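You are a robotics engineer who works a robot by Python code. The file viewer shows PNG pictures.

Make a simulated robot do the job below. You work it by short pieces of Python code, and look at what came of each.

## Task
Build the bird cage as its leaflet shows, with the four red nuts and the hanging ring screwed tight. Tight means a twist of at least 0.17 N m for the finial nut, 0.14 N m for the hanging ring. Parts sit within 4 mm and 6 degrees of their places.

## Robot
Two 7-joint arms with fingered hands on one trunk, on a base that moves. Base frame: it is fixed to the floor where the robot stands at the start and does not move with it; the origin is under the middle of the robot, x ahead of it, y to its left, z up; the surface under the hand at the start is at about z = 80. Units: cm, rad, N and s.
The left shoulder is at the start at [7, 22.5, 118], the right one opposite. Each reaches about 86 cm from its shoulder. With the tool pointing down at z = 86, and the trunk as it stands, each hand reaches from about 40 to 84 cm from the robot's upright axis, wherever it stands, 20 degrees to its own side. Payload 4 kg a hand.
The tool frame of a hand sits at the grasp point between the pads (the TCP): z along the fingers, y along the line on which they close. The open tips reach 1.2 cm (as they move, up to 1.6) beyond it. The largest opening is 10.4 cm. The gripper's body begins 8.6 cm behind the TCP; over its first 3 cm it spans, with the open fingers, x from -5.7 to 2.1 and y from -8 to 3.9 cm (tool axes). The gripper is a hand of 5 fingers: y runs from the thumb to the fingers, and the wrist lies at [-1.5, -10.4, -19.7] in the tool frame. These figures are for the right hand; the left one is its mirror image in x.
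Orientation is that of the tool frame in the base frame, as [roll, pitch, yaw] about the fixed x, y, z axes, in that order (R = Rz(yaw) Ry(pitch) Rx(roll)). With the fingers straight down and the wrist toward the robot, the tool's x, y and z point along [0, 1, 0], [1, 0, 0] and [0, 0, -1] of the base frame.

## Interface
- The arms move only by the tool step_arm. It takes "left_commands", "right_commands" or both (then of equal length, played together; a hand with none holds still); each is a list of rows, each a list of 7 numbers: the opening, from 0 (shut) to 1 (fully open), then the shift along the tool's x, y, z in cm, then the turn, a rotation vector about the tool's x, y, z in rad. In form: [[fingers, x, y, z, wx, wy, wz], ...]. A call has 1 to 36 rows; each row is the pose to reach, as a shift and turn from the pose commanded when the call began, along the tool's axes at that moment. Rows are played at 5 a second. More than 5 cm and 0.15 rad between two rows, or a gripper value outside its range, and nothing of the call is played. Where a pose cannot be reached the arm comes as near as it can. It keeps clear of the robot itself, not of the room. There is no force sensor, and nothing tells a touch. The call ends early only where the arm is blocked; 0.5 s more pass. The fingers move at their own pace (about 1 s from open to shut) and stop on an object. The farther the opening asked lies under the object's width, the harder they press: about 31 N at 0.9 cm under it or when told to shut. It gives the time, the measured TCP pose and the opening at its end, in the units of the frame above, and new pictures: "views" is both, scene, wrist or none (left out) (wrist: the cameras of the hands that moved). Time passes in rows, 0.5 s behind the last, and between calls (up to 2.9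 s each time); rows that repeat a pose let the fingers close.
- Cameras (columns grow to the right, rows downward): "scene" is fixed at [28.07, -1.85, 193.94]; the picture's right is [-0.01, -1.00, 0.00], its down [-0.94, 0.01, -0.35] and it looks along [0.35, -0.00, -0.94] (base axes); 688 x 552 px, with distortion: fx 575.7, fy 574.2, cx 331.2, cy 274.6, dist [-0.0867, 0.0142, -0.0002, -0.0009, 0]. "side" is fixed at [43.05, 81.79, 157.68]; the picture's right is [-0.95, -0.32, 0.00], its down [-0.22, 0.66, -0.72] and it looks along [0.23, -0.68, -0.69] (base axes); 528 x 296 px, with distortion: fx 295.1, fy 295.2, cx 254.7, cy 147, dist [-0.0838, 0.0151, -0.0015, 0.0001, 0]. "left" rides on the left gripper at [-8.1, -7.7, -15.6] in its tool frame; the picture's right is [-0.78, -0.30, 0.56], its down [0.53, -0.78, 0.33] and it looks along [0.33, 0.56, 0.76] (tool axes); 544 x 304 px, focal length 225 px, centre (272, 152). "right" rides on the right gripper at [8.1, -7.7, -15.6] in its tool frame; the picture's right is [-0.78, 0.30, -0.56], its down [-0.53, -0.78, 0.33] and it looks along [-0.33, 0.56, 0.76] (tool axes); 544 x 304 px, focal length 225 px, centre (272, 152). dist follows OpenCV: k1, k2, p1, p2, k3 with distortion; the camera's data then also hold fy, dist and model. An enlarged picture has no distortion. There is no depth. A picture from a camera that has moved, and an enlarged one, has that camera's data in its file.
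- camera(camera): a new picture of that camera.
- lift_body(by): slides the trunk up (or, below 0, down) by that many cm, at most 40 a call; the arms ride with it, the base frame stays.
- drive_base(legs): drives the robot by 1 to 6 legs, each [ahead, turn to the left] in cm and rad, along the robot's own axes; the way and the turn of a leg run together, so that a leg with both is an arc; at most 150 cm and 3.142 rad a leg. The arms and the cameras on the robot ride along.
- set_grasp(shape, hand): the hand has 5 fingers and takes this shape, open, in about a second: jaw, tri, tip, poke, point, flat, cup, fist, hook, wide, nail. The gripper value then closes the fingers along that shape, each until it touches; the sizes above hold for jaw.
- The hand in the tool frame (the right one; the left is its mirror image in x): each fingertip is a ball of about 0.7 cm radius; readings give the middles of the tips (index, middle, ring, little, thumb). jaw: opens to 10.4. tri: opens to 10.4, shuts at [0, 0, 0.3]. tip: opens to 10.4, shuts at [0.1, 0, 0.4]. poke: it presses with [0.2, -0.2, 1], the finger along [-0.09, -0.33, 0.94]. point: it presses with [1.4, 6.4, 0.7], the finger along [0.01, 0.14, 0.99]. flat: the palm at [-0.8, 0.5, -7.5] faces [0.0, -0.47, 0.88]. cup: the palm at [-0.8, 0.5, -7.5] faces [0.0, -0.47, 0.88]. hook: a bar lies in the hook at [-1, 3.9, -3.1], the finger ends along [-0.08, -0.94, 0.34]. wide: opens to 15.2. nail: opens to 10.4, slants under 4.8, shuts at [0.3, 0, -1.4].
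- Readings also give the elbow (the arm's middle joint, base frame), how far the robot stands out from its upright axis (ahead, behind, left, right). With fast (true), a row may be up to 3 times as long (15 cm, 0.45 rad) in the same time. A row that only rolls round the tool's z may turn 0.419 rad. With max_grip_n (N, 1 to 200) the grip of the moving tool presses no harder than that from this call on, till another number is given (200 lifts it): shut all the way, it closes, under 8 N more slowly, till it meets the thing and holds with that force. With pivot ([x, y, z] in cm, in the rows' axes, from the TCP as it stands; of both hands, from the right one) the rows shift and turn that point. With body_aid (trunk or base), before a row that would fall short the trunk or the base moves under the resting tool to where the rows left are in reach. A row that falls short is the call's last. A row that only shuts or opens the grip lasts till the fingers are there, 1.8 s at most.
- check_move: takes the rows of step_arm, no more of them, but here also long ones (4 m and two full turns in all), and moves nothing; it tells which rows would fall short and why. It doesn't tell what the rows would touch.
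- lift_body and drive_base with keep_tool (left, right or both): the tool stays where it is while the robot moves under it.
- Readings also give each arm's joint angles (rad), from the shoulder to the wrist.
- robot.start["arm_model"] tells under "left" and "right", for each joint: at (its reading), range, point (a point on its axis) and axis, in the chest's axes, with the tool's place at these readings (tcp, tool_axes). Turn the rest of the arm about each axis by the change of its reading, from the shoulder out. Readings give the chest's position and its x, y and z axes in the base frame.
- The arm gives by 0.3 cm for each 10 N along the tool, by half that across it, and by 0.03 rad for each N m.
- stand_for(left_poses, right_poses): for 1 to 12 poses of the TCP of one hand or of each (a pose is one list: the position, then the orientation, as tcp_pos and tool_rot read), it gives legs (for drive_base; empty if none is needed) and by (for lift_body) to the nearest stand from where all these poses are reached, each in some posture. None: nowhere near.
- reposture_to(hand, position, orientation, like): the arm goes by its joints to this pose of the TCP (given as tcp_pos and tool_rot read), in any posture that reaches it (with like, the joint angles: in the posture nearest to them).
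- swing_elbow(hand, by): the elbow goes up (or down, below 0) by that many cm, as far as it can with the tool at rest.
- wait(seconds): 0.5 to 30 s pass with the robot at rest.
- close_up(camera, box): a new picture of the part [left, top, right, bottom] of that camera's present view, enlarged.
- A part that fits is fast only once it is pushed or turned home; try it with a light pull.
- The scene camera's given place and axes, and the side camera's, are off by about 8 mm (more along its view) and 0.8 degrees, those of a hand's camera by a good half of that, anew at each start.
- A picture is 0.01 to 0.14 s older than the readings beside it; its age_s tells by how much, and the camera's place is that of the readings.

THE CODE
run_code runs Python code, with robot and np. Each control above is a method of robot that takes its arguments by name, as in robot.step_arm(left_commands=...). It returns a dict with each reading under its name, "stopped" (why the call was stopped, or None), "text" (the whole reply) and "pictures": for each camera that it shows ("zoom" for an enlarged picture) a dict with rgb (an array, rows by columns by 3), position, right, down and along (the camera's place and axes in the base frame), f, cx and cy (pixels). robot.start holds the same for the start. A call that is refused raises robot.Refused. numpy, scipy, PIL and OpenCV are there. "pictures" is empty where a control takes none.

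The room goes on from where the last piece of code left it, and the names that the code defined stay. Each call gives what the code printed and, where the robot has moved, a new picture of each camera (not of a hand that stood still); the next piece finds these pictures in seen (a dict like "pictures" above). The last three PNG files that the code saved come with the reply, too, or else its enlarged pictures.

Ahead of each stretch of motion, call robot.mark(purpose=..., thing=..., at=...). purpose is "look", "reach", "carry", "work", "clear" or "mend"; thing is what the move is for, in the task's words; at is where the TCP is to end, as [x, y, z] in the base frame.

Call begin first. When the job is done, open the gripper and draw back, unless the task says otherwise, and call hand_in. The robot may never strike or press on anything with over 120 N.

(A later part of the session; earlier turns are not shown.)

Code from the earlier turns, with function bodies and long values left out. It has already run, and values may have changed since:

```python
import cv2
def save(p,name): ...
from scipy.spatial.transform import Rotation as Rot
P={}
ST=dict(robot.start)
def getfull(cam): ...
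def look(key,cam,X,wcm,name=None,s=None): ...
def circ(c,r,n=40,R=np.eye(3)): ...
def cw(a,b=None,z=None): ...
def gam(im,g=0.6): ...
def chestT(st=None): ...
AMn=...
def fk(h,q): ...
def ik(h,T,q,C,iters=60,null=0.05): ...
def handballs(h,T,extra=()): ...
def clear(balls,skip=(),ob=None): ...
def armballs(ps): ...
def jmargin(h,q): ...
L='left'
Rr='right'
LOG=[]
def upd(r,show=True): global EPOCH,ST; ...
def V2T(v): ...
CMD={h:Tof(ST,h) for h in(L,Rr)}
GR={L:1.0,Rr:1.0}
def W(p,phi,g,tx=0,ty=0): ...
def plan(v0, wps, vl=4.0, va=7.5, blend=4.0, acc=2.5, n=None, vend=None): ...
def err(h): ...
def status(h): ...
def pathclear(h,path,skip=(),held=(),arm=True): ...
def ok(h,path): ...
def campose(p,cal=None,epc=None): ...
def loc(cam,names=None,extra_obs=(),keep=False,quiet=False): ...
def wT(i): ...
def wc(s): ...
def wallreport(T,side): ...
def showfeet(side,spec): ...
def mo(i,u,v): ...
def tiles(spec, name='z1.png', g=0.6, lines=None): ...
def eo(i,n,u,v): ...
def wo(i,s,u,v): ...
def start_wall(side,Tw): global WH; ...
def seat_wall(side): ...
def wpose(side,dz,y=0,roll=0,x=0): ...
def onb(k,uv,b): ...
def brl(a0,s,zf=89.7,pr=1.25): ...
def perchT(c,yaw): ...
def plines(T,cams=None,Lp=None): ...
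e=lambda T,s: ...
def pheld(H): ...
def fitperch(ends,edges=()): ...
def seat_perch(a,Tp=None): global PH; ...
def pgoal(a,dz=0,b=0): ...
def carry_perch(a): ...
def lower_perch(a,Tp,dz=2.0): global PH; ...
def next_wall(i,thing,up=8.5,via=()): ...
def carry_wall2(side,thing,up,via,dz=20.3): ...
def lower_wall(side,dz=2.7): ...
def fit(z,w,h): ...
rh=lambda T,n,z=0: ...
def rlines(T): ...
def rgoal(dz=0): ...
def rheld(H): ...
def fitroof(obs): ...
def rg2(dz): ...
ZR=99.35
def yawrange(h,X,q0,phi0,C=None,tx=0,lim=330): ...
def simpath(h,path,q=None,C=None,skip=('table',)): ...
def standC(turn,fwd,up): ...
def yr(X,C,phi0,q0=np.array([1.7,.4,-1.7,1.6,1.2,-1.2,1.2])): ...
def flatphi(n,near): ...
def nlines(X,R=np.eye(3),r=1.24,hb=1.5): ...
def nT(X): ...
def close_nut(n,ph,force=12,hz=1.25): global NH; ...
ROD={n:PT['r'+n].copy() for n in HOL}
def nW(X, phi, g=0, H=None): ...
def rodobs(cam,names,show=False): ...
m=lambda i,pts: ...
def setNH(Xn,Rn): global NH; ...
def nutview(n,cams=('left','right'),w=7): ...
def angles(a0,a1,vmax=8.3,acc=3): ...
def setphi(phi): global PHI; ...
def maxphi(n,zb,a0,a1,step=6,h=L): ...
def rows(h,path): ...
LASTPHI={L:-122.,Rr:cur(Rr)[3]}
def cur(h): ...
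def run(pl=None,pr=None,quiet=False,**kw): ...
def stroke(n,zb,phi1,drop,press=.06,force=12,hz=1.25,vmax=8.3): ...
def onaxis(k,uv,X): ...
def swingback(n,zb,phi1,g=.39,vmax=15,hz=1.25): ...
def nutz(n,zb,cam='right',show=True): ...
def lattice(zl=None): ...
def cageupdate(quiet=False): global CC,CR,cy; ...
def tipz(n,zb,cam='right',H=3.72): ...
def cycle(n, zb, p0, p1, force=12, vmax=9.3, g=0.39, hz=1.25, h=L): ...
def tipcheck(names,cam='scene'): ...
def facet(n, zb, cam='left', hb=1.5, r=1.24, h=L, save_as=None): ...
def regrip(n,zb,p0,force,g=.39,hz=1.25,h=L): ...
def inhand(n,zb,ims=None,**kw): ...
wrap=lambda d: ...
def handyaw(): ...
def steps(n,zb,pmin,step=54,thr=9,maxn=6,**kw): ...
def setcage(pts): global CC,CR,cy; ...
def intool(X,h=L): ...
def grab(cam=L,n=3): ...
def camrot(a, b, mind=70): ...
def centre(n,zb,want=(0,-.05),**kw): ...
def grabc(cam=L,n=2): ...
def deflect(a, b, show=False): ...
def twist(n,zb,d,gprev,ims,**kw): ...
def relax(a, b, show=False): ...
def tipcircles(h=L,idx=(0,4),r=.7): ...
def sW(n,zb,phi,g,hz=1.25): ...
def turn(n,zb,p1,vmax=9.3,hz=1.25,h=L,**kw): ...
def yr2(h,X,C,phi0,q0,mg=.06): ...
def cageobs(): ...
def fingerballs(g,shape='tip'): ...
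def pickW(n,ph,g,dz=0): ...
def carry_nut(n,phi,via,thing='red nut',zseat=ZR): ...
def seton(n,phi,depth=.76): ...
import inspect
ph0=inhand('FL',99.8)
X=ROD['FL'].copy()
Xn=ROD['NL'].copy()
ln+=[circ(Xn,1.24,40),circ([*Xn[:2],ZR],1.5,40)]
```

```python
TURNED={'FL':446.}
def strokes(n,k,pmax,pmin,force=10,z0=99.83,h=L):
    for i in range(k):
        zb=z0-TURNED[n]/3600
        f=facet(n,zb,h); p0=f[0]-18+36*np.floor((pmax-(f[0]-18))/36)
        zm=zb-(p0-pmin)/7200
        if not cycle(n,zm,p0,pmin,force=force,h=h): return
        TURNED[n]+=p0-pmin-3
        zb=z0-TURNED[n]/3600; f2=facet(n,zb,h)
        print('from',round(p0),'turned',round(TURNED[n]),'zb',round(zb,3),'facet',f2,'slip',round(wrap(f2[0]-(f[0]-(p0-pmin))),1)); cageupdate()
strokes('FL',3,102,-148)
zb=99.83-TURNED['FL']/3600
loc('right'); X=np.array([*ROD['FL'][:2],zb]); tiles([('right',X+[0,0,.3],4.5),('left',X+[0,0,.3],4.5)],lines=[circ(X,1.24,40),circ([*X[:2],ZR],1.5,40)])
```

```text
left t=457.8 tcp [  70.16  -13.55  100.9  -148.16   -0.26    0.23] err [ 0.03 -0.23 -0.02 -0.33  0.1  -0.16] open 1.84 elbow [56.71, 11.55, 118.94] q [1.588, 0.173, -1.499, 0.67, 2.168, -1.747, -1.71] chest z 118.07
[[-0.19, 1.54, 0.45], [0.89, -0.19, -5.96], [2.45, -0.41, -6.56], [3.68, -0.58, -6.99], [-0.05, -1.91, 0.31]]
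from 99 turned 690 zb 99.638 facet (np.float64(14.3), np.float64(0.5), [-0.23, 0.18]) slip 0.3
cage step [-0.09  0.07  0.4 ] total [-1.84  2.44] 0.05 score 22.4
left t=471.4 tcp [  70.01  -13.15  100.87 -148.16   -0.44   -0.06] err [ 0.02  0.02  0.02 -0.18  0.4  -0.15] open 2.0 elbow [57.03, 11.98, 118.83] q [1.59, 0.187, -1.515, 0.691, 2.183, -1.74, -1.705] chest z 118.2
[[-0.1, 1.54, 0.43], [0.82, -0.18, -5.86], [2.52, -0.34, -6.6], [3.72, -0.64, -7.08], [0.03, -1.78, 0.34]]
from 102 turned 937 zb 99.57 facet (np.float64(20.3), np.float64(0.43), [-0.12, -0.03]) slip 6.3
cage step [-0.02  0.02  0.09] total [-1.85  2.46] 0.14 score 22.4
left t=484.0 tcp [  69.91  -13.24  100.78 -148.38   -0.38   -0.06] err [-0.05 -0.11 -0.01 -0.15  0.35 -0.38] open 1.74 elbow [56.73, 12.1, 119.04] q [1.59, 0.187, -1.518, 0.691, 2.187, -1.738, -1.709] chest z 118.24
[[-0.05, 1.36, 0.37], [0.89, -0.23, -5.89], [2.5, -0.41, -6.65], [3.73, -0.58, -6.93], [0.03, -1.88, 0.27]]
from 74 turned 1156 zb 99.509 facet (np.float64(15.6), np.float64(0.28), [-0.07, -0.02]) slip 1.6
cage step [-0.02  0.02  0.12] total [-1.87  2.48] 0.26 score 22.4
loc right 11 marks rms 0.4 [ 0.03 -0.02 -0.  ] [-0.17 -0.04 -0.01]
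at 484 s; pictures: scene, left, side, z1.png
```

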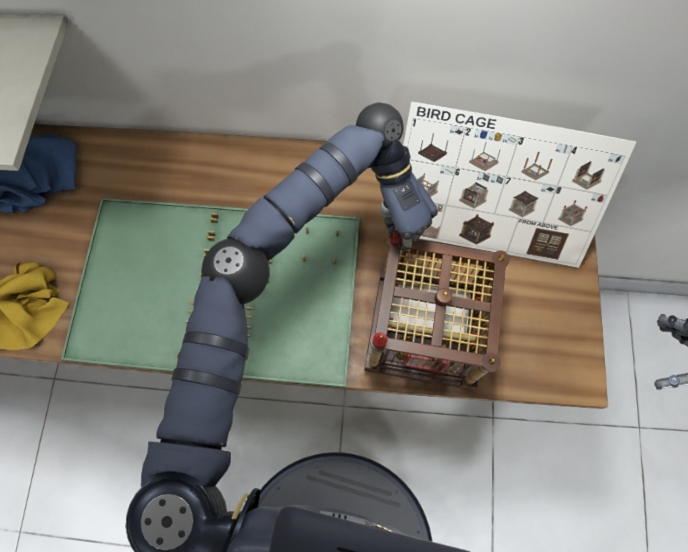

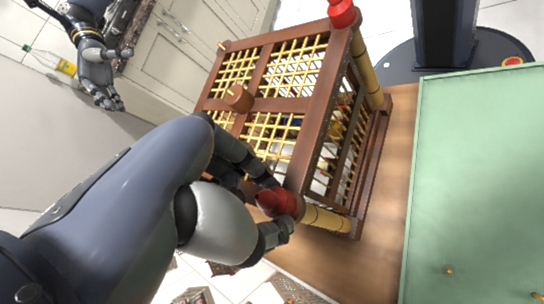

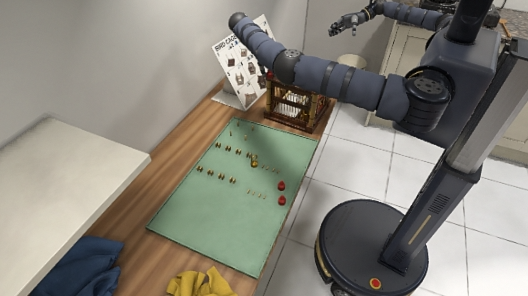

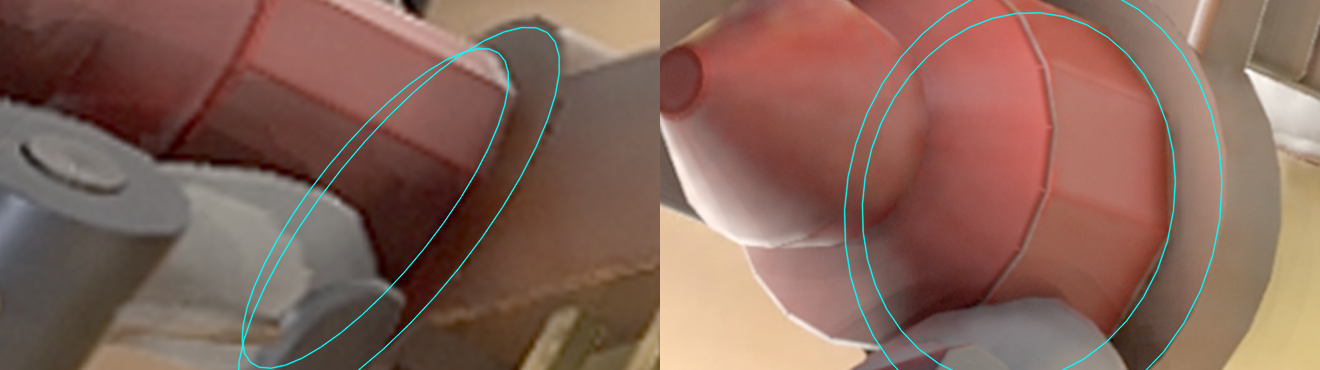

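```python
strokes('FL',1,102,-140,force=8)
zb=99.83-TURNED['FL']/3600
loc('right'); X=np.array([*ROD['FL'][:2],zb]); tiles([('right',X+[0,0,.3],4.5),('left',X+[0,0,.3],4.5)],lines=[circ(X,1.24,40),circ([*X[:2],ZR],1.5,40)])
tiles([('right',X+[0,0,.3],4.5),('left',X+[0,0,.3],4.5)],name='z2.png')
```

```text
left t=495.7 tcp [  69.95  -13.26  100.55 -139.9    -0.03   -0.06] err [ 0.01 -0.17 -0.18  0.02  0.06  0.1 ] open 1.53 elbow [57.04, 14.58, 119.17] q [1.611, 0.265, -1.559, 0.824, 2.231, -1.614, -1.555] chest z 117.68
[[-0.01, 1.33, 0.39], [0.81, -0.17, -5.93], [2.47, -0.45, -6.55], [3.68, -0.54, -7.09], [0.01, -1.83, 0.37]]
from 70 turned 1363 zb 99.451 facet (np.float64(8.2), np.float64(0.04), [-0.04, 0.03]) slip -13.8
cage step [-0.02  0.02  0.1 ] total [-1.9   2.51] 0.36 score 22.5
loc right 11 marks rms 0.3 [ 0.01 -0.09  0.06] [-0.03 -0.1   0.09]
at 496 s; pictures: scene, left, side, z1.png, z2.png
```

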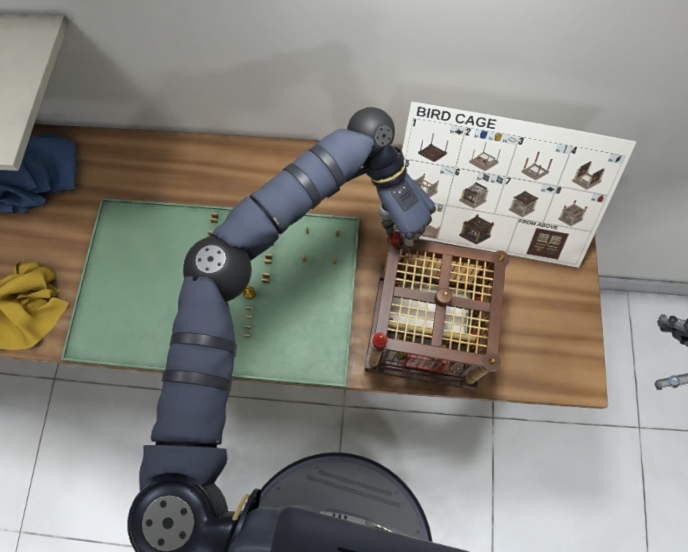

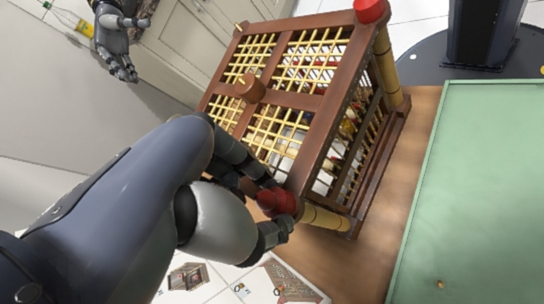

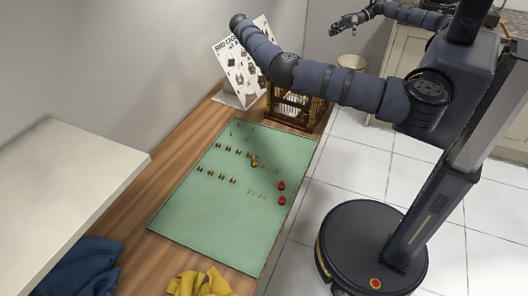

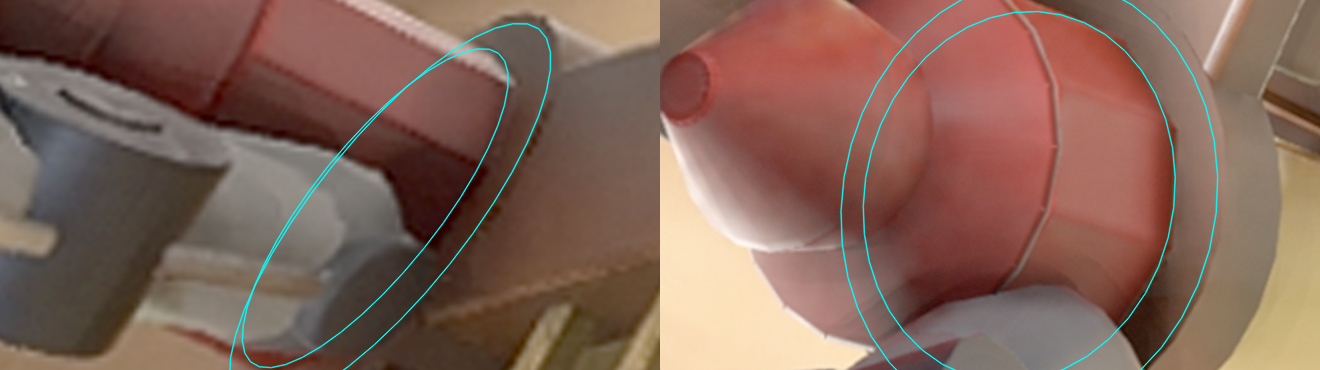

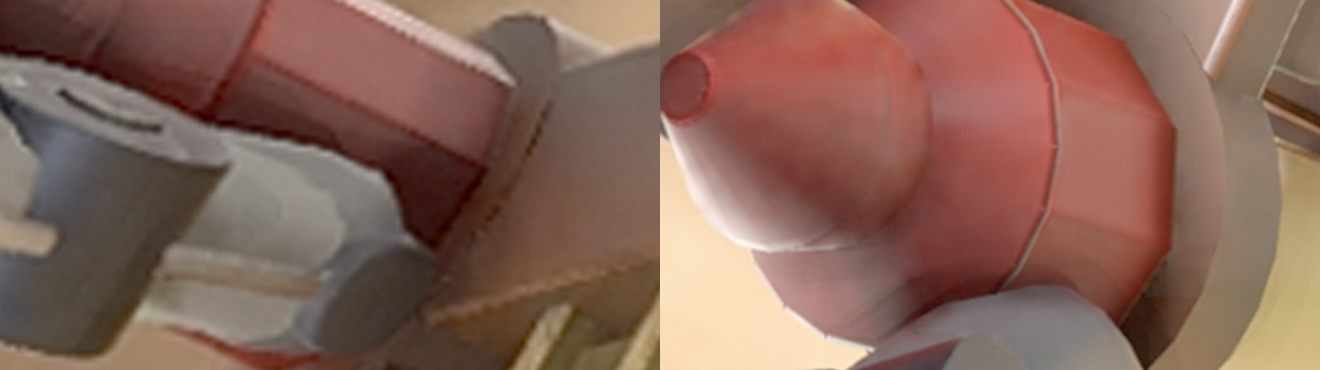

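```python
ims=[]; print(facet('FL',99.45,save_as=ims)); save(ims[0],'z1.png')
print(ST['right_joint angles'],ST['left_joint angles'])
```

```text
(np.float64(11.0), np.float64(0.09), [0.01, -0.02])
[0.33, 1.379, -0.291, 1.442, -0.738, 1.042, -3.002] [1.611, 0.265, -1.559, 0.824, 2.231, -1.614, -1.555]
at 496 s; pictures: z1.png
```

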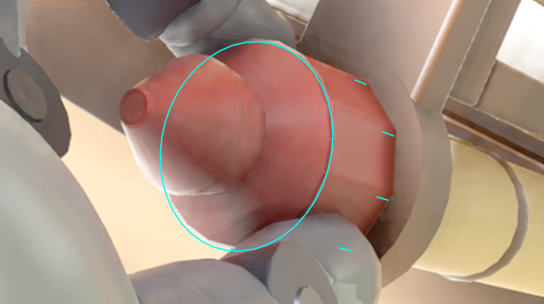

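```python
C=chestT(); qP=np.array([1.61,.71,-1.54,1.59,1.44,-1.0,.27])
print(AMn['right']['lo'],AMn['right']['hi'])
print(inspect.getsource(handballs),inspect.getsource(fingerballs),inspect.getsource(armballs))
def rcam(T): 
    o=T[:3,:3]@[8.1,-7.7,-15.6]+T[:3,3]; R=T[:3,:3]@np.array([[-.78,.3,-.56],[-.53,-.78,.33],[-.33,.56,.76]]).T; return o,R
for ph,tx in((60,0),(75,0),(60,-15),(75,-15),(50,-15),(60,15)):
    v=W(cw(0,-6.5,ZR+1.0),ph,0,tx); q,e_,ps=ik('right',V2T(v),qP,C,80); o,R=rcam(V2T(v))
    uv=lambda X:(((X-o)@R)[:2]/((X-o)@R)[2]*225+[272,152]).round()
    print(ph,tx,'q',q.round(2),round(e_,2),jmargin('right',q),'cam',o.round(1),'FL',uv(ROD['FL']),'NL',uv(ROD['NL']),'wrist',ps[5].round(1),'elbow',ps[3].round(1))
```

```text
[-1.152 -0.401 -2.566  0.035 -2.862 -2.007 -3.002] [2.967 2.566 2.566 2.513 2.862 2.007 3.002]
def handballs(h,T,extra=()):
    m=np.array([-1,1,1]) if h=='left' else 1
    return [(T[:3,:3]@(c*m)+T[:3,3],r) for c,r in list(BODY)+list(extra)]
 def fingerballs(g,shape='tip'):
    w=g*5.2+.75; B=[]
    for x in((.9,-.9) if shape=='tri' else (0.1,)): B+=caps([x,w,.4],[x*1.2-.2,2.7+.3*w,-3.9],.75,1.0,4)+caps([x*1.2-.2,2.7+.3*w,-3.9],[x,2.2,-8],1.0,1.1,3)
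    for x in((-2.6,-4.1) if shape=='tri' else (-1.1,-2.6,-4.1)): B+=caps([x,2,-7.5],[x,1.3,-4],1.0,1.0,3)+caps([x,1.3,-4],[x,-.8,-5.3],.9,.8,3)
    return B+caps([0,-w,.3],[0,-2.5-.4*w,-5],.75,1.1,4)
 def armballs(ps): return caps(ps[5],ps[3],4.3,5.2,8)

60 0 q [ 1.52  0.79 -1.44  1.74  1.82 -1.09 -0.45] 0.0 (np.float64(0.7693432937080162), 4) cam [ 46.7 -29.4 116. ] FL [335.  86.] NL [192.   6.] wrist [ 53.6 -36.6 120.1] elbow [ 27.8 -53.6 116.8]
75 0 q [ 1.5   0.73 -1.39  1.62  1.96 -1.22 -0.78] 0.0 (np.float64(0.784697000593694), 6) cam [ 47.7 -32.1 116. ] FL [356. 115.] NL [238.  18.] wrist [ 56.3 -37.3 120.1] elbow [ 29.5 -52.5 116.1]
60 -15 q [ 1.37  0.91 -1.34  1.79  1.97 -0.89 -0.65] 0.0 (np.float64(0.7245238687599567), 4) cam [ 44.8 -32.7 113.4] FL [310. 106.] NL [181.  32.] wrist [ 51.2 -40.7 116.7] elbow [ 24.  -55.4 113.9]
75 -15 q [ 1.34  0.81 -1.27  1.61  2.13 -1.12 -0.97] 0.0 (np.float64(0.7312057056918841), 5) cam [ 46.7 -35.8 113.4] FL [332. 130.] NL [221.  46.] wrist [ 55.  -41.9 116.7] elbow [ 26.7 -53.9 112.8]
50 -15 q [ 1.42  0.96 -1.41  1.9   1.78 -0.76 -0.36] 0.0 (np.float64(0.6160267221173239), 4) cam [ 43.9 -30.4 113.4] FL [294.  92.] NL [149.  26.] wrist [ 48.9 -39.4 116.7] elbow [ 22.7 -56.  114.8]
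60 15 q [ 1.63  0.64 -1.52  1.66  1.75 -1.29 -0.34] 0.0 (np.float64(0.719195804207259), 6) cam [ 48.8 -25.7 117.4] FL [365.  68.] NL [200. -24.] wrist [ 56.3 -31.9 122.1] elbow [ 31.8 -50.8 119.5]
at 496 s; pictures: none, as the robot has not moved
```

```python
q0=np.array(ST['right_joint angles'])
for loc_,z in(((0,-12),107),((-2,-18),108),((-4,-24),108)):
    v=W(cw(*loc_,z),64,1,-3); q1,e_,ps=ik('right',V2T(v),qP,C,80); b=(99,); pts=[]
    for s in np.linspace(0,1,21):
        q=q0+(q1-q0)*s; R,t,ps,_=fk('right',q); T=np.eye(4); T[:3,:3]=R; T[:3,3]=t; T=C@T
        c=clear(handballs('right',T,fingerballs(1))+armballs(ps@C[:3,:3].T+C[:3,3]),['table']); pts.append(T[:3,3].round(0))
        if c[0]<b[0]: b=(*c,s)
    print(v.round(1),q1.round(2),b); print(np.array(pts[::2]).tolist())
```

```text
[ 56.5 -32.2 107.   64.   -3.    0.    1. ] [ 1.59  0.88 -1.33  1.65  2.02 -1.26 -0.66] (5.2, 'cnutFR', 32, np.float64(0.9))
[[48.0, -56.0, 103.0], [54.0, -56.0, 111.0], [58.0, -58.0, 117.0], [61.0, -61.0, 121.0], [64.0, -64.0, 122.0], [67.0, -64.0, 119.0], [69.0, -61.0, 115.0], [70.0, -55.0, 111.0], [68.0, -47.0, 107.0], [64.0, -39.0, 106.0], [56.0, -32.0, 107.0]]
[ 53.3 -37.7 108.   64.   -3.    0.    1. ] [ 1.59  1.02 -1.31  1.66  2.09 -1.34 -0.77] (7.6, 'roof', 32, np.float64(0.9500000000000001))
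[[48.0, -56.0, 103.0], [54.0, -56.0, 111.0], [57.0, -59.0, 118.0], [60.0, -63.0, 122.0], [62.0, -66.0, 123.0], [65.0, -68.0, 120.0], [66.0, -66.0, 116.0], [67.0, -60.0, 111.0], [65.0, -53.0, 108.0], [60.0, -45.0, 107.0], [53.0, -38.0, 108.0]]
[ 50.2 -43.2 108.   64.   -3.    0.    1. ] [ 1.59  1.14 -1.3   1.63  2.14 -1.42 -0.89] (10.3, 'roof', 32, np.float64(1.0))
[[48.0, -56.0, 103.0], [53.0, -57.0, 111.0], [57.0, -60.0, 119.0], [59.0, -65.0, 123.0], [61.0, -69.0, 123.0], [62.0, -71.0, 120.0], [63.0, -70.0, 116.0], [63.0, -66.0, 111.0], [61.0, -58.0, 107.0], [57.0, -50.0, 106.0], [50.0, -43.0, 108.0]]
at 496 s; pictures: none, as the robot has not moved
```

```python
HOLD=W(cw(0,-6.5,100.45),64,0,-3)
robot.mark(purpose='reach',thing='bird cage',at=list(map(float,HOLD[:3])))
v=W(cw(-2,-18,109),64,1,-3); q1,e_,ps=ik('right',V2T(v),qP,C,80); T=V2T(v)
upd(robot.set_grasp(shape='tip',hand='right'))
try:
    r=upd(robot.reposture_to(hand='right',position=list(map(float,T[:3,3])),orientation=list(map(float,Rot.from_matrix(T[:3,:3]).as_euler('xyz'))),like=list(map(float,q1))))
    CMD['right']=T; GR['right']=1; LASTPHI['right']=64; print(r.get('stopped')); status('right'); status('left')
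except robot.Refused as ex: print('refused',ex)
```

```text
None
right t=500.7 tcp [ 53.29 -37.67 108.97  64.18  -3.01   0.11] err [-0.04  0.03 -0.03  0.06  0.1   0.18] open 10.39 elbow [21.27, -56.65, 118.46] q [1.552, 1.009, -1.234, 1.649, 2.066, -1.379, -0.747] chest z 118.03
left t=500.7 tcp [  69.96  -13.21  100.53 -139.96   -0.21    0.  ] err [ 0.02 -0.12 -0.2  -0.13  0.16  0.04] open 1.47 elbow [57.26, 14.71, 119.13] q [1.6, 0.267, -1.546, 0.827, 2.218, -1.611, -1.555] chest z 118.03
at 501 s; pictures: scene, right, side
```

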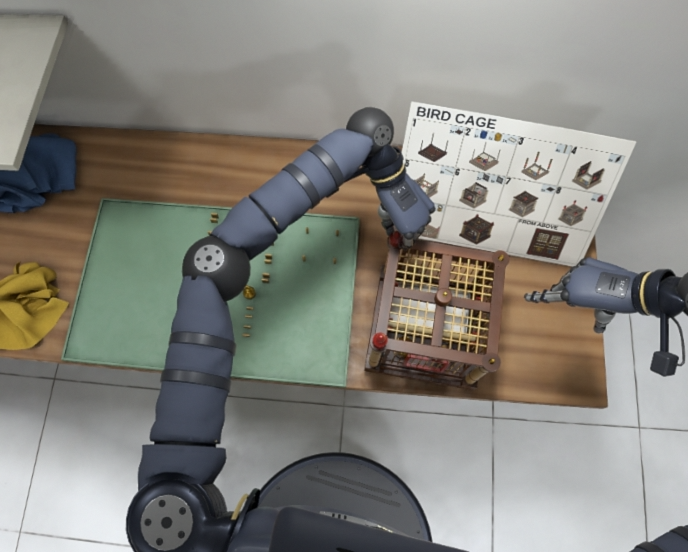

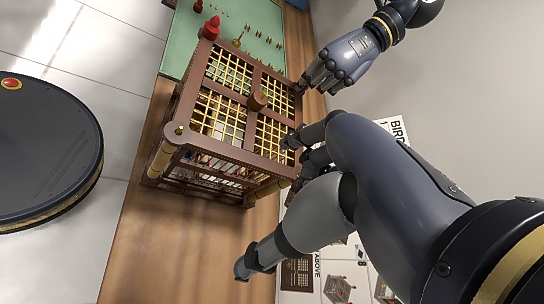

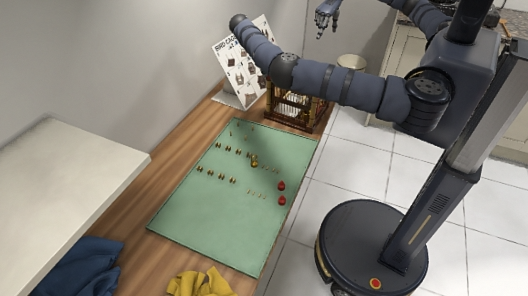

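```python
zb=99.45; c=cur(L); o2=c.copy(); o2[6]=.39
pL=np.array([o2]+[sW('FL',zb,a,.39) for a in angles(c[3],62,16,2.5)])
v=HOLD.copy(); v[2]=100.85; top=v.copy(); top[2]+=4
pR=plan(cur(Rr),[top,v],vl=2.5,blend=3,n=len(pL)); print(len(pL),len(pR))
pathclear(Rr,pR[:-3],skip=['table'])
t=robot.check_move(left_commands=rows(L,pL),right_commands=rows(Rr,pR))['text']; print(t[:300])
if ok(L,pL) and ok(Rr,pR):
    run(pL,pR,max_grip_n=20); print(ST['right_fingertips'])
    loc('right'); X=np.array([*ROD['FL'][:2],zb]); tiles([('right',X+[0,0,1.5],6.5),('left',X+[0,0,.8],5.5),('right',cw(0,-6.5,ZR),9),('left',cw(0,-6.5,ZR),9)],lines=nlines(X)+[circ([*X[:2],ZR],1.5,40)])
    print(tipz('FL',zb),facet('FL',zb,'right'),facet('FL',zb,'left'))
```

```text
16 16
rows 13 hand (2.2, 'roof', 32, 12) arm (19.0, 'roof', 1, 12) held (99,)
every row is in reach
left fingertips at the last pose, as now bent (base frame): [[70.5, -11.6, 100.3], [69.1, -12.7, 106.6], [67.5, -12.0, 107.2], [66.4, -11.6, 107.8], [69.0, -14.4, 100.4]]
right fingertips at the last pose, as now bent (base frame): [[60.0, -21.5, 101.0], [58.0, -27.8, 105.5], [
left t=504.4 tcp [ 69.77 -12.86 100.74  62.29   0.09   0.  ] err [-0.15  0.    0.04 -0.08  0.04  0.29] open 4.1 elbow [54.23, 7.24, 127.34] q [1.887, 0.023, -2.019, 1.168, 1.618, -1.799, 2.405] chest z 117.88
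right t=504.4 tcp [ 57.56 -26.7  100.8   64.18  -3.01   0.  ] err [ 0.04  0.11 -0.05  0.01 -0.01  0.18] open 0.01 elbow [27.76, -53.64, 115.35] q [1.449, 0.796, -1.342, 1.719, 1.866, -1.119, -0.572] chest z 117.88
[[0.15, 0.39, 0.46], [-0.93, -0.4, -4.9], [-2.54, -0.7, -5.72], [-3.56, -0.81, -6.32], [-0.03, -0.63, 0.21]]
loc right no marks
Traceback (most recent call last):
  File "code215", line 9, in <module>
    loc('right'); X=np.array([*ROD['FL'][:2],zb]); tiles([('right',X+[0,0,1.5],6.5),('left',X+[0,0,.8],5.5),('right',cw(0,-6.5,ZR),9),('left',cw(0,-6.5,ZR),9)],lines=nlines(X)+[circ([*X[:2],ZR],1.5,40)])
                                                   ~~~~~^^^^^^^^^^^^^^^^^^^^^^^^^^^^^^^^^^^^^^^^^^^^^^^^^^^^^^^^^^^^^^^^^^^^^^^^^^^^^^^^^^^^^^^^^^^^^^^^^^^^^^^^^^^^^^^^^^^^^^^^^^^^^^^^^^^^^^^^^^^^^^^^^^^
  File "code86", line 12, in tiles
    save(np.vstack([np.hstack(ims[i:i+2]) for i in range(0,len(ims),2)]),name)
                    ~~~~~~~~~^^^^^^^^^^^^
ValueError: all the input array dimensions except for the concatenation axis must match exactly, but along dimension 0, the array at index 0 has size 370 and the array at index 1 has size 0
at 504 s; pictures: scene, right, left, side, 3037_zoom.png, 3038_zoom.png, 3039_zoom.png
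```

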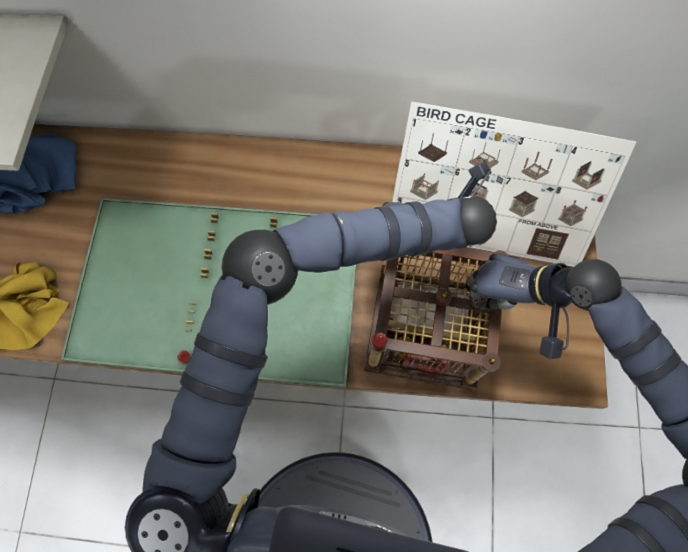

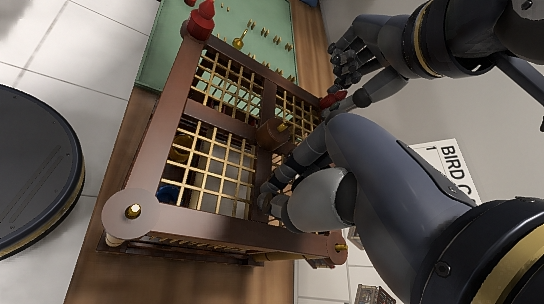

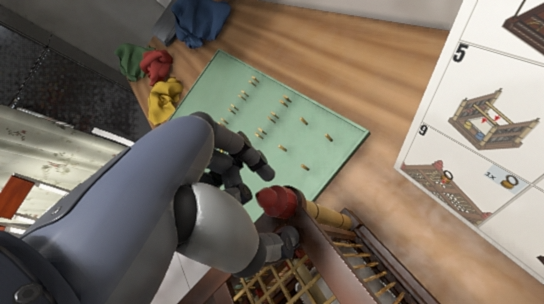

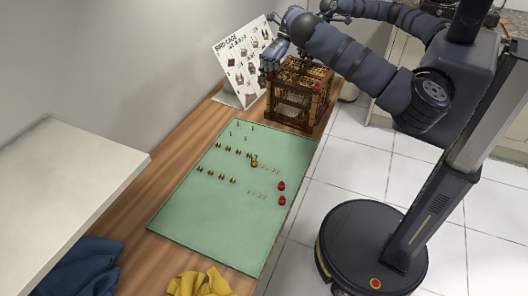

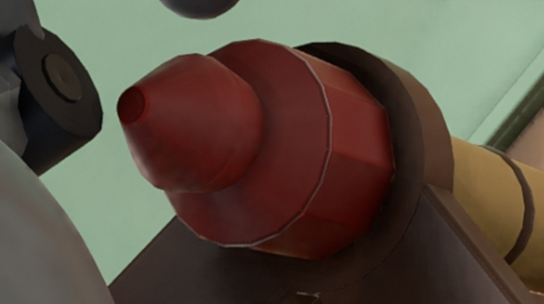

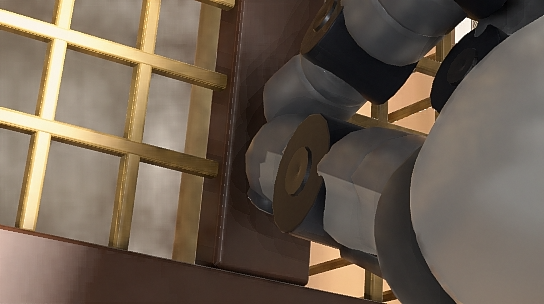

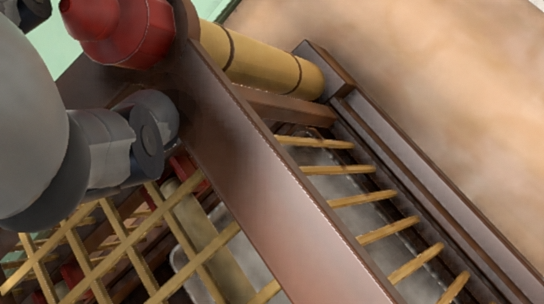

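```python
robot.mark(purpose='work',thing='bird cage',at=list(map(float,HOLD[:3])))
c=cur(Rr); run(pr=[c+[0,0,-d,0,0,0,0] for d in(.35,.65,.9,1.1)],max_grip_n=30); print(ST['right_fingertips'])
X=np.array([*ROD['FL'][:2],zb]); tiles([('right',X+[0,0,1.5],6.5),('left',X+[0,0,.8],5.5),('right',cw(0,-6.5,ZR),9),('right',ROD['NR'],7)],lines=nlines(X)+[circ([*X[:2],ZR],1.5,40),circ([*ROD['NR'][:2],ZR],1.5,40)])
print(facet('FL',zb,'right'),facet('FL',zb,'left'))
```

```text
right t=505.7 tcp [ 57.38 -26.77 100.1   64.18  -3.19  -0.17] err [-0.14  0.04  0.35  0.09 -0.24  0.18] open 0.01 elbow [27.6, -53.73, 115.09] q [1.431, 0.799, -1.342, 1.723, 1.855, -1.105, -0.578] chest z 117.87
[[0.38, -0.93, -0.09], [-0.96, 0.05, -5.7], [-2.42, -0.5, -6.27], [-3.75, -0.65, -6.9], [-0.59, 0.9, -0.27]]
(np.float64(9.9), np.float64(0.27), [0.19, 0.19]) (np.float64(13.6), np.float64(0.35), [-0.11, 0.1])
at 506 s; pictures: scene, right, side, z1.png
```

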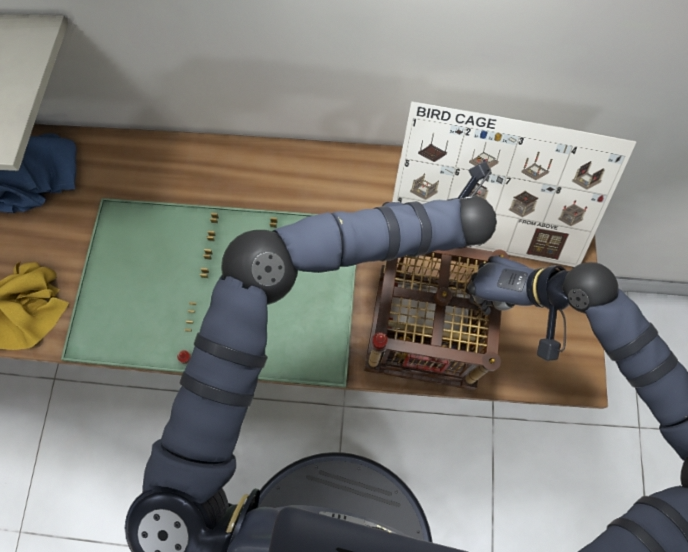

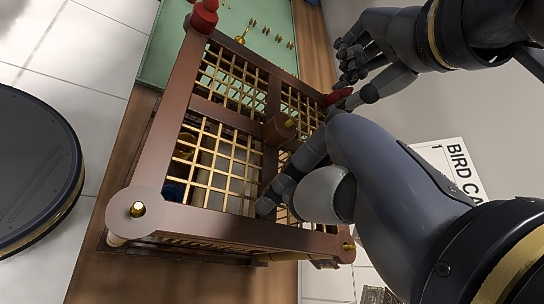

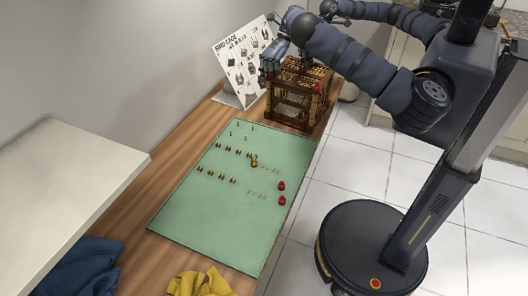

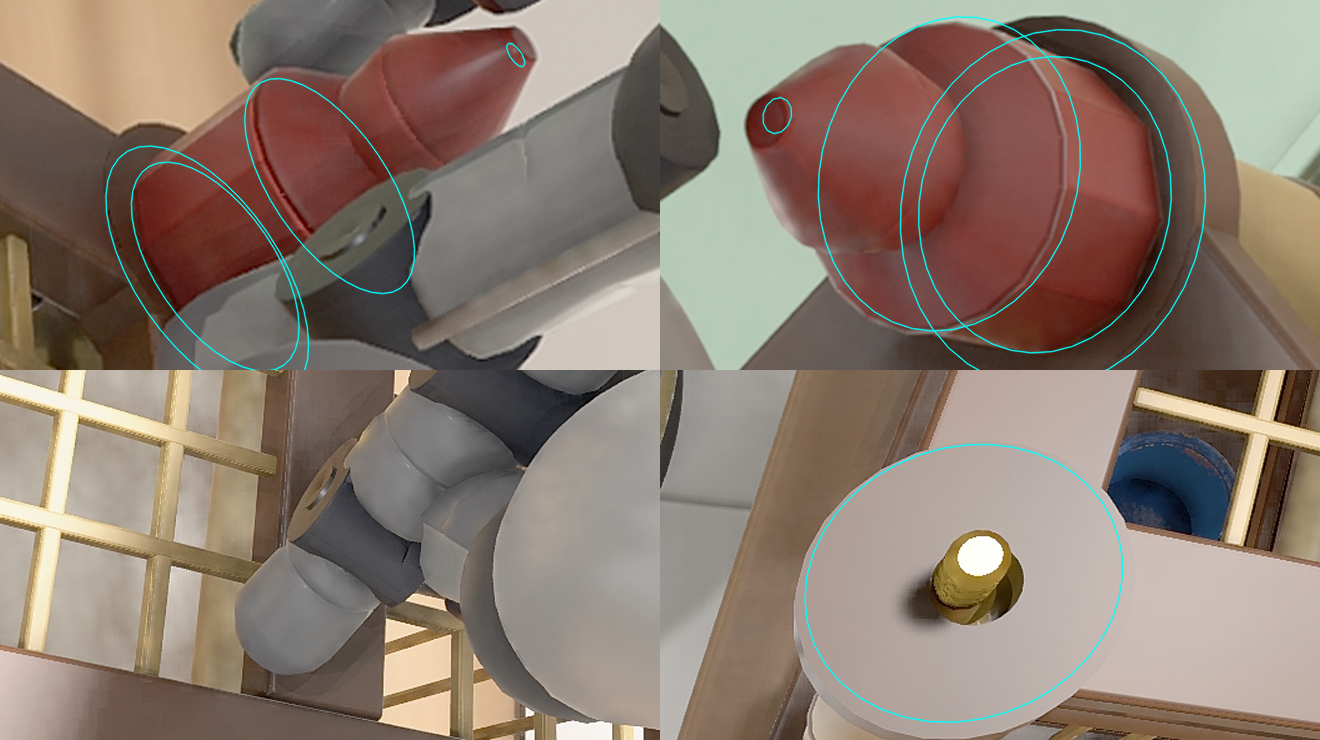

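```python
c=cur(Rr); run(pr=[c+[0,0,-d,0,0,0,0] for d in(.3,.55)],quiet=True); print(err(Rr).round(2),ST['right_fingertips'])
robot.mark(purpose='work',thing='red nut',at=[float(ROD['FL'][0]),float(ROD['FL'][1]),100.7])
zb=99.43
run(pl=[sW('FL',zb,64,0)],max_grip_n=6,quiet=True)
ims=[]
def both(n,zb,h=L,ims=None):
    o=Rr if h==L else L
    a=facet(n,zb,h,save_as=ims); b=facet(n,zb,o,save_as=ims); ph=cur(h)[3]
    print('phi',round(ph),'own',a,'other',b,'inhand',round((a[0]-ph)%36,1),round((b[0]-ph)%36,1),'err',err(h).round(2),[ST[h+'_fingertips'][i][:2] for i in(0,4)])
both('FL',zb,ims=ims)
run(pl=[sW('FL',zb,a,0) for a in angles(64,-40,9.3)],quiet=True); both('FL',zb,ims=ims)
save(np.vstack([np.hstack(ims[i:i+2]) for i in range(0,len(ims),2)]),'z1.png')
```

```text
[ 0.05  0.22  0.77  0.27 -0.39  0.18] [[0.24, 0.15, 0.27], [-0.97, -0.27, -4.71], [-2.46, -0.76, -5.47], [-3.7, -0.8, -6.2], [-0.18, -0.7, 0.31]]
STOPPED stopped in row 1 (right hand): the arm was blocked; the commanded pose is now the measured one
time_s: 507.3
left_tcp_pos: [69.64, -12.73, 100.82]
left_tool_rot: [-3.14, 0.003, 2.655]
left_opening: 3.22
left_shape: tip
left_fingertips: [[-0.05, 2.24, 0.32], [0.77, -0.42, -4.68], [2.38, -0.65, -5.46], [3.59, -0.77, -6.24], [-0.04, -2.34, 0.33]]
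left_joint angles: [1.888, 0.023, -2.019, 1.169, 1.618, -1.798, 2.403]
left_elbow: [54.23, 7.24, 127.34]
right_tcp_pos: [57.01, -26.44, 100.23]
right_tool_rot: [3.087, -0.001, 2.691]
right_opening: 0.01
right_shape: tip
right_fingertips: [[0.14, 0.09, 0.31], [-0.9, -0.3, -4.93], [-2.5, -0.68, -5.72], [-3.74, -0.79, -6.3], [-0.53, -0.1, 0.08]]
right_joint angles: [1.429, 0.798, -1.34, 1.728, 1.855, -1.107, -0.569]
right_elbow: [27.32, -53.68, 115.13]
left joints allow a turn about the tool's z of: [4.014, -0.873]
trunk travel left (down, up): [-67.4, 26.6]
robot x, y, heading: [10.57, -1.68, -0.301]
stands out: [62.4, 27.0, 30.8, 52.0]
chest position: [10.58, -1.36, 117.86]
chest axes: [[0.9551, -0.2964, 0.003], [0.2964, 0.9551, -0.0013], [-0.0025, 0.0021, 1.0]]
stopped in row 1 (right hand): the arm was blocked; the commanded pose is now the measured one
phi 64 own (np.float64(29.4), np.float64(0.08), [-0.27, -0.08]) other (np.float64(5.3), np.float64(0.1), [-0.37, -0.18]) inhand 1.4 13.3 err [-0.28  0.13  0.14 -0.16 -0.11 -1.88] [[-0.05, 2.24], [-0.04, -2.34]]
phi -40 own (np.float64(35.0), np.float64(0.17), [-0.07, 0.14]) other (np.float64(24.3), np.float64(0.09), [0.19, 0.01]) inhand 3.0 28.3 err [-0.16  0.11 -0.05 -0.3  -0.17 -1.81] [[-0.24, 0.33], [0.1, -0.63]]
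at 512 s; pictures: scene, right, left, side, z1.png
```

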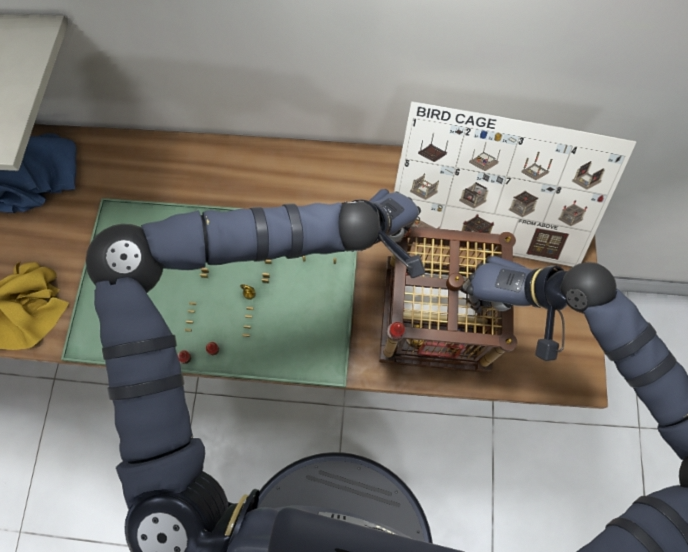

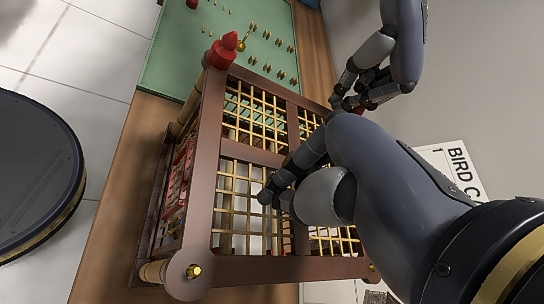

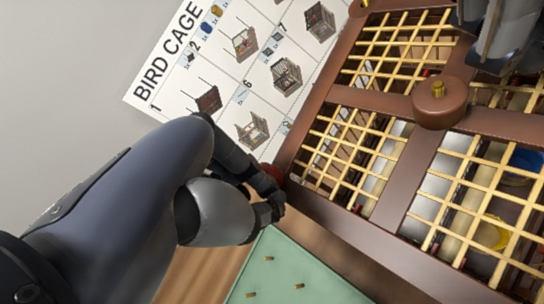

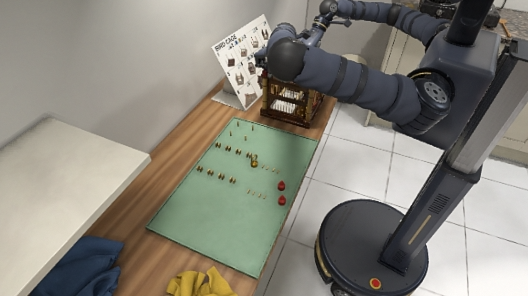

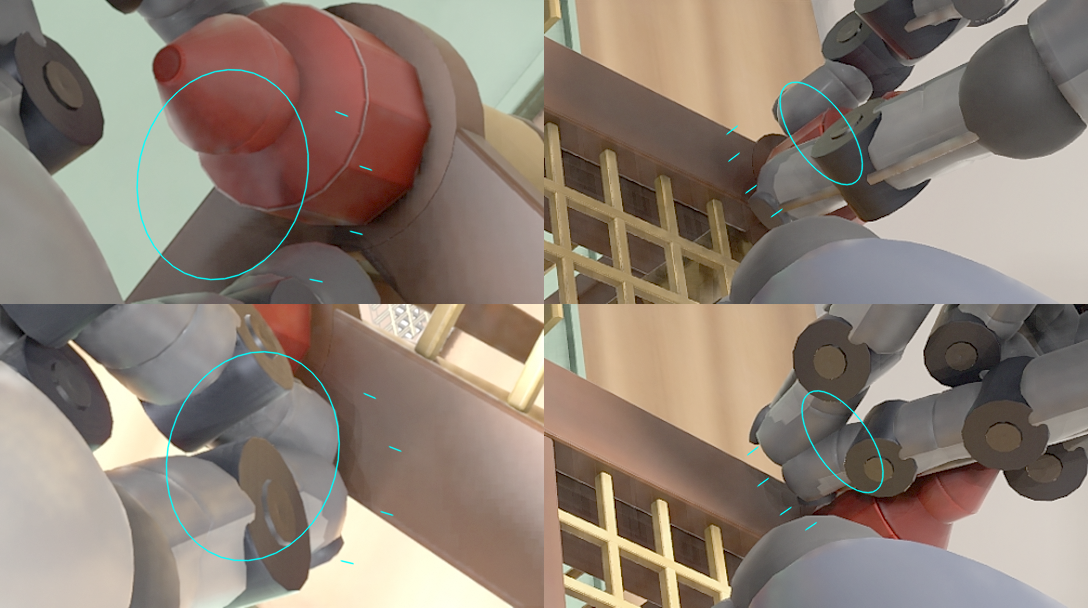

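```python
status(L); status(Rr); print(ST['left_fingertips'],ST['right_fingertips'])
tiles([('scene',cw(1,-2,92),62),('side',cw(1,-2,90),55),('right',cw(-2,-4,ZR),30),('left',cw(2,2,ZR),34)],g=.6)
```

```text
left t=511.4 tcp [ 69.86 -12.86 100.63 -41.81  -0.32  -0.11] err [-0.16  0.11 -0.05 -0.3  -0.17 -1.81] open 0.02 elbow [55.21, 24.31, 127.41] q [1.943, 0.543, -1.991, 1.714, 1.356, -0.834, 0.89] chest z 117.78
right t=511.4 tcp [ 57.44 -26.6  100.12  64.13  -3.3    0.29] err [-0.08  0.21  0.92  0.39  0.13  0.12] open 0.01 elbow [27.85, -53.61, 114.81] q [1.433, 0.796, -1.337, 1.721, 1.861, -1.11, -0.571] chest z 117.78
[[-0.24, 0.33, 0.38], [0.89, -0.28, -4.72], [2.49, -0.74, -5.54], [3.62, -0.78, -6.21], [0.1, -0.63, 0.39]] [[0.32, -0.44, 0.17], [-0.9, -0.3, -4.93], [-2.5, -0.68, -5.72], [-3.74, -0.79, -6.3], [-0.58, 0.22, 0.01]]
at 514 s; pictures: z1.png
```

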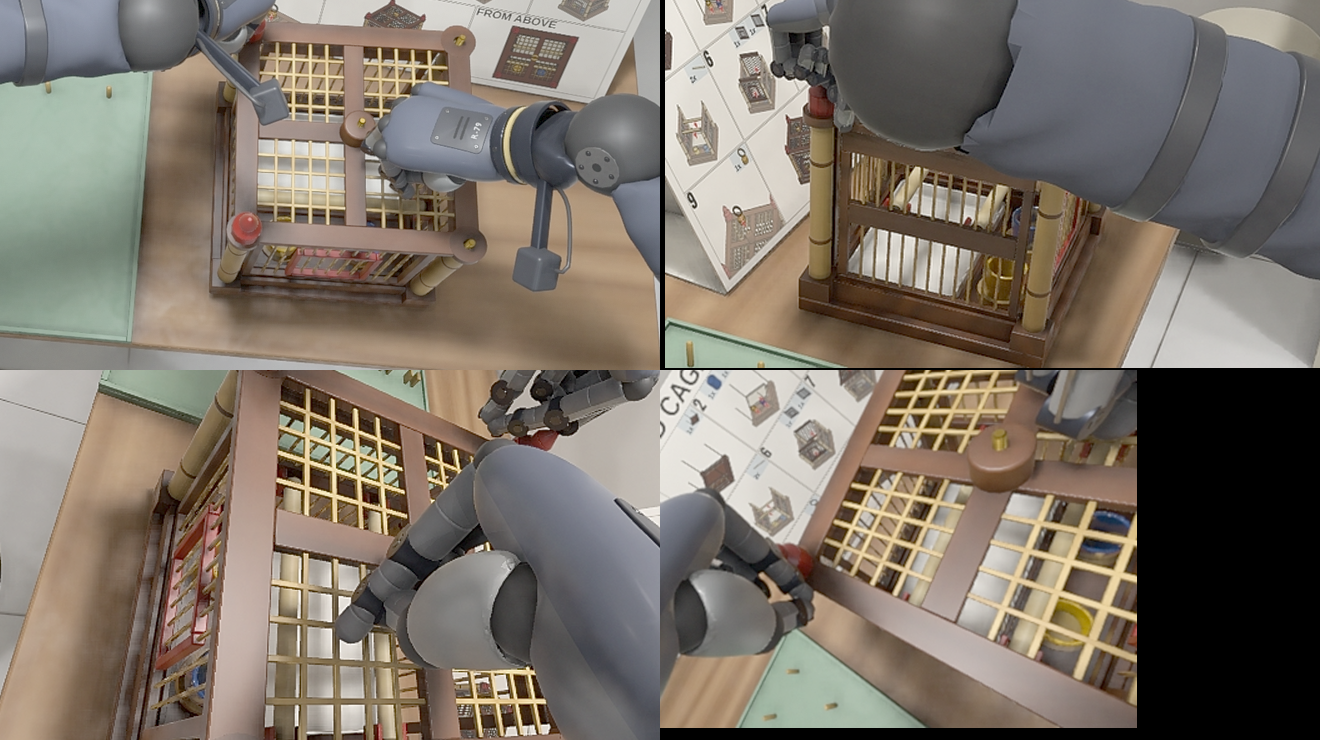

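```python
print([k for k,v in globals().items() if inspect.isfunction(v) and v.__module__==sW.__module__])
print(robot.check_move(left_commands=[[0,0,0,0,0,0,0]])['text'])
print(robot.check_move(right_commands=[[0,0,0,0,0,0,0]])['text'])
print(ST['robot x, y, heading'],[l['robot x, y, heading'] for l in LOG[-12:]])
look('c1','scene',cw(1,-2,ZR),36,s=2); save(gam(P['c1']['rgb'],.6) if P['c1']['rgb'].shape[1]>900 else cv2.resize(gam(P['c1']['rgb'],.6),None,fx=2,fy=2,interpolation=cv2.INTER_CUBIC),'z1.png'); print(P['c1']['rgb'].shape,P['c1']['s'])
```

```text
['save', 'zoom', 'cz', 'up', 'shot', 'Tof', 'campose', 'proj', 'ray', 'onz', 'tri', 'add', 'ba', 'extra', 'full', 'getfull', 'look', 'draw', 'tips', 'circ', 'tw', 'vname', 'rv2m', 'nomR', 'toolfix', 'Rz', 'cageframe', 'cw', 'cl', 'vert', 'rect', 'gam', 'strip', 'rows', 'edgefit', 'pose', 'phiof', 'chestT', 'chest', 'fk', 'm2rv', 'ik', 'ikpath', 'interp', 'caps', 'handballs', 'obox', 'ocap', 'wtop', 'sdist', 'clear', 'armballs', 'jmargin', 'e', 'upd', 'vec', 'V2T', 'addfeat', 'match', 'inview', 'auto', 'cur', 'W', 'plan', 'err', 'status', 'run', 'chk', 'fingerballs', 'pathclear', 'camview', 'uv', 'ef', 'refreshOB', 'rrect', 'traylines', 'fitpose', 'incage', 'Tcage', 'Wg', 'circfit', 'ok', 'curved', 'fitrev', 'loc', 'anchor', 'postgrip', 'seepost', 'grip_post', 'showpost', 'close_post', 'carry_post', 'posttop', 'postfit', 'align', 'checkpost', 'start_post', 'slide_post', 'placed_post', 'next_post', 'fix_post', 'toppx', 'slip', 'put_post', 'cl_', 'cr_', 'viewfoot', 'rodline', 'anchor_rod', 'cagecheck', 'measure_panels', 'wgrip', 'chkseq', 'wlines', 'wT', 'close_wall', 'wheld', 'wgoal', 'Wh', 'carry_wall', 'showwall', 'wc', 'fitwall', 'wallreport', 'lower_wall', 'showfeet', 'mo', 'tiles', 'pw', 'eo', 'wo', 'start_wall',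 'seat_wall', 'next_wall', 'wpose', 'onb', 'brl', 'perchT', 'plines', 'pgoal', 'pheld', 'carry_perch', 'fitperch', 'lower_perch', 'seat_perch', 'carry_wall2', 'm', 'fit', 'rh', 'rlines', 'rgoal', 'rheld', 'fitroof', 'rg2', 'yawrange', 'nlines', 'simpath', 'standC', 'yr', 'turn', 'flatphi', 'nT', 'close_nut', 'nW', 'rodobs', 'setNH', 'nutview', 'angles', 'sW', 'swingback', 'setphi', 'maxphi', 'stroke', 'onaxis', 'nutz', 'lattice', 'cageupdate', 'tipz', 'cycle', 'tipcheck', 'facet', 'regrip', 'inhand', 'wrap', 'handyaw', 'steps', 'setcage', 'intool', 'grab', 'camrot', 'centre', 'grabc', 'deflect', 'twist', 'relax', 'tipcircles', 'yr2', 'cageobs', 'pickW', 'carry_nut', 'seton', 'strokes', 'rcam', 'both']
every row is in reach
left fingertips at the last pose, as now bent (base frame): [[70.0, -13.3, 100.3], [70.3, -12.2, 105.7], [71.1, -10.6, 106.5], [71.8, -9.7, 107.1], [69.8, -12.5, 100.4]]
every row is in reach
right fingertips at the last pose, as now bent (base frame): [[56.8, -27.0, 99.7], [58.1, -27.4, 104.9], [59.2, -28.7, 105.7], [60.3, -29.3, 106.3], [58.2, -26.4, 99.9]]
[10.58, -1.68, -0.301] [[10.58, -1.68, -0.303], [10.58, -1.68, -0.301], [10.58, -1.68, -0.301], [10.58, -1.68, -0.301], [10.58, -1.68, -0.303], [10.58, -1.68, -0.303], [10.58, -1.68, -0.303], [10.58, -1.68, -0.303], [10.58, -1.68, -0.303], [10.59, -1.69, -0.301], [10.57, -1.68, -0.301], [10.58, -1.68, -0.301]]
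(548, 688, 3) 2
at 514 s; pictures: scene, side, z1.png
```

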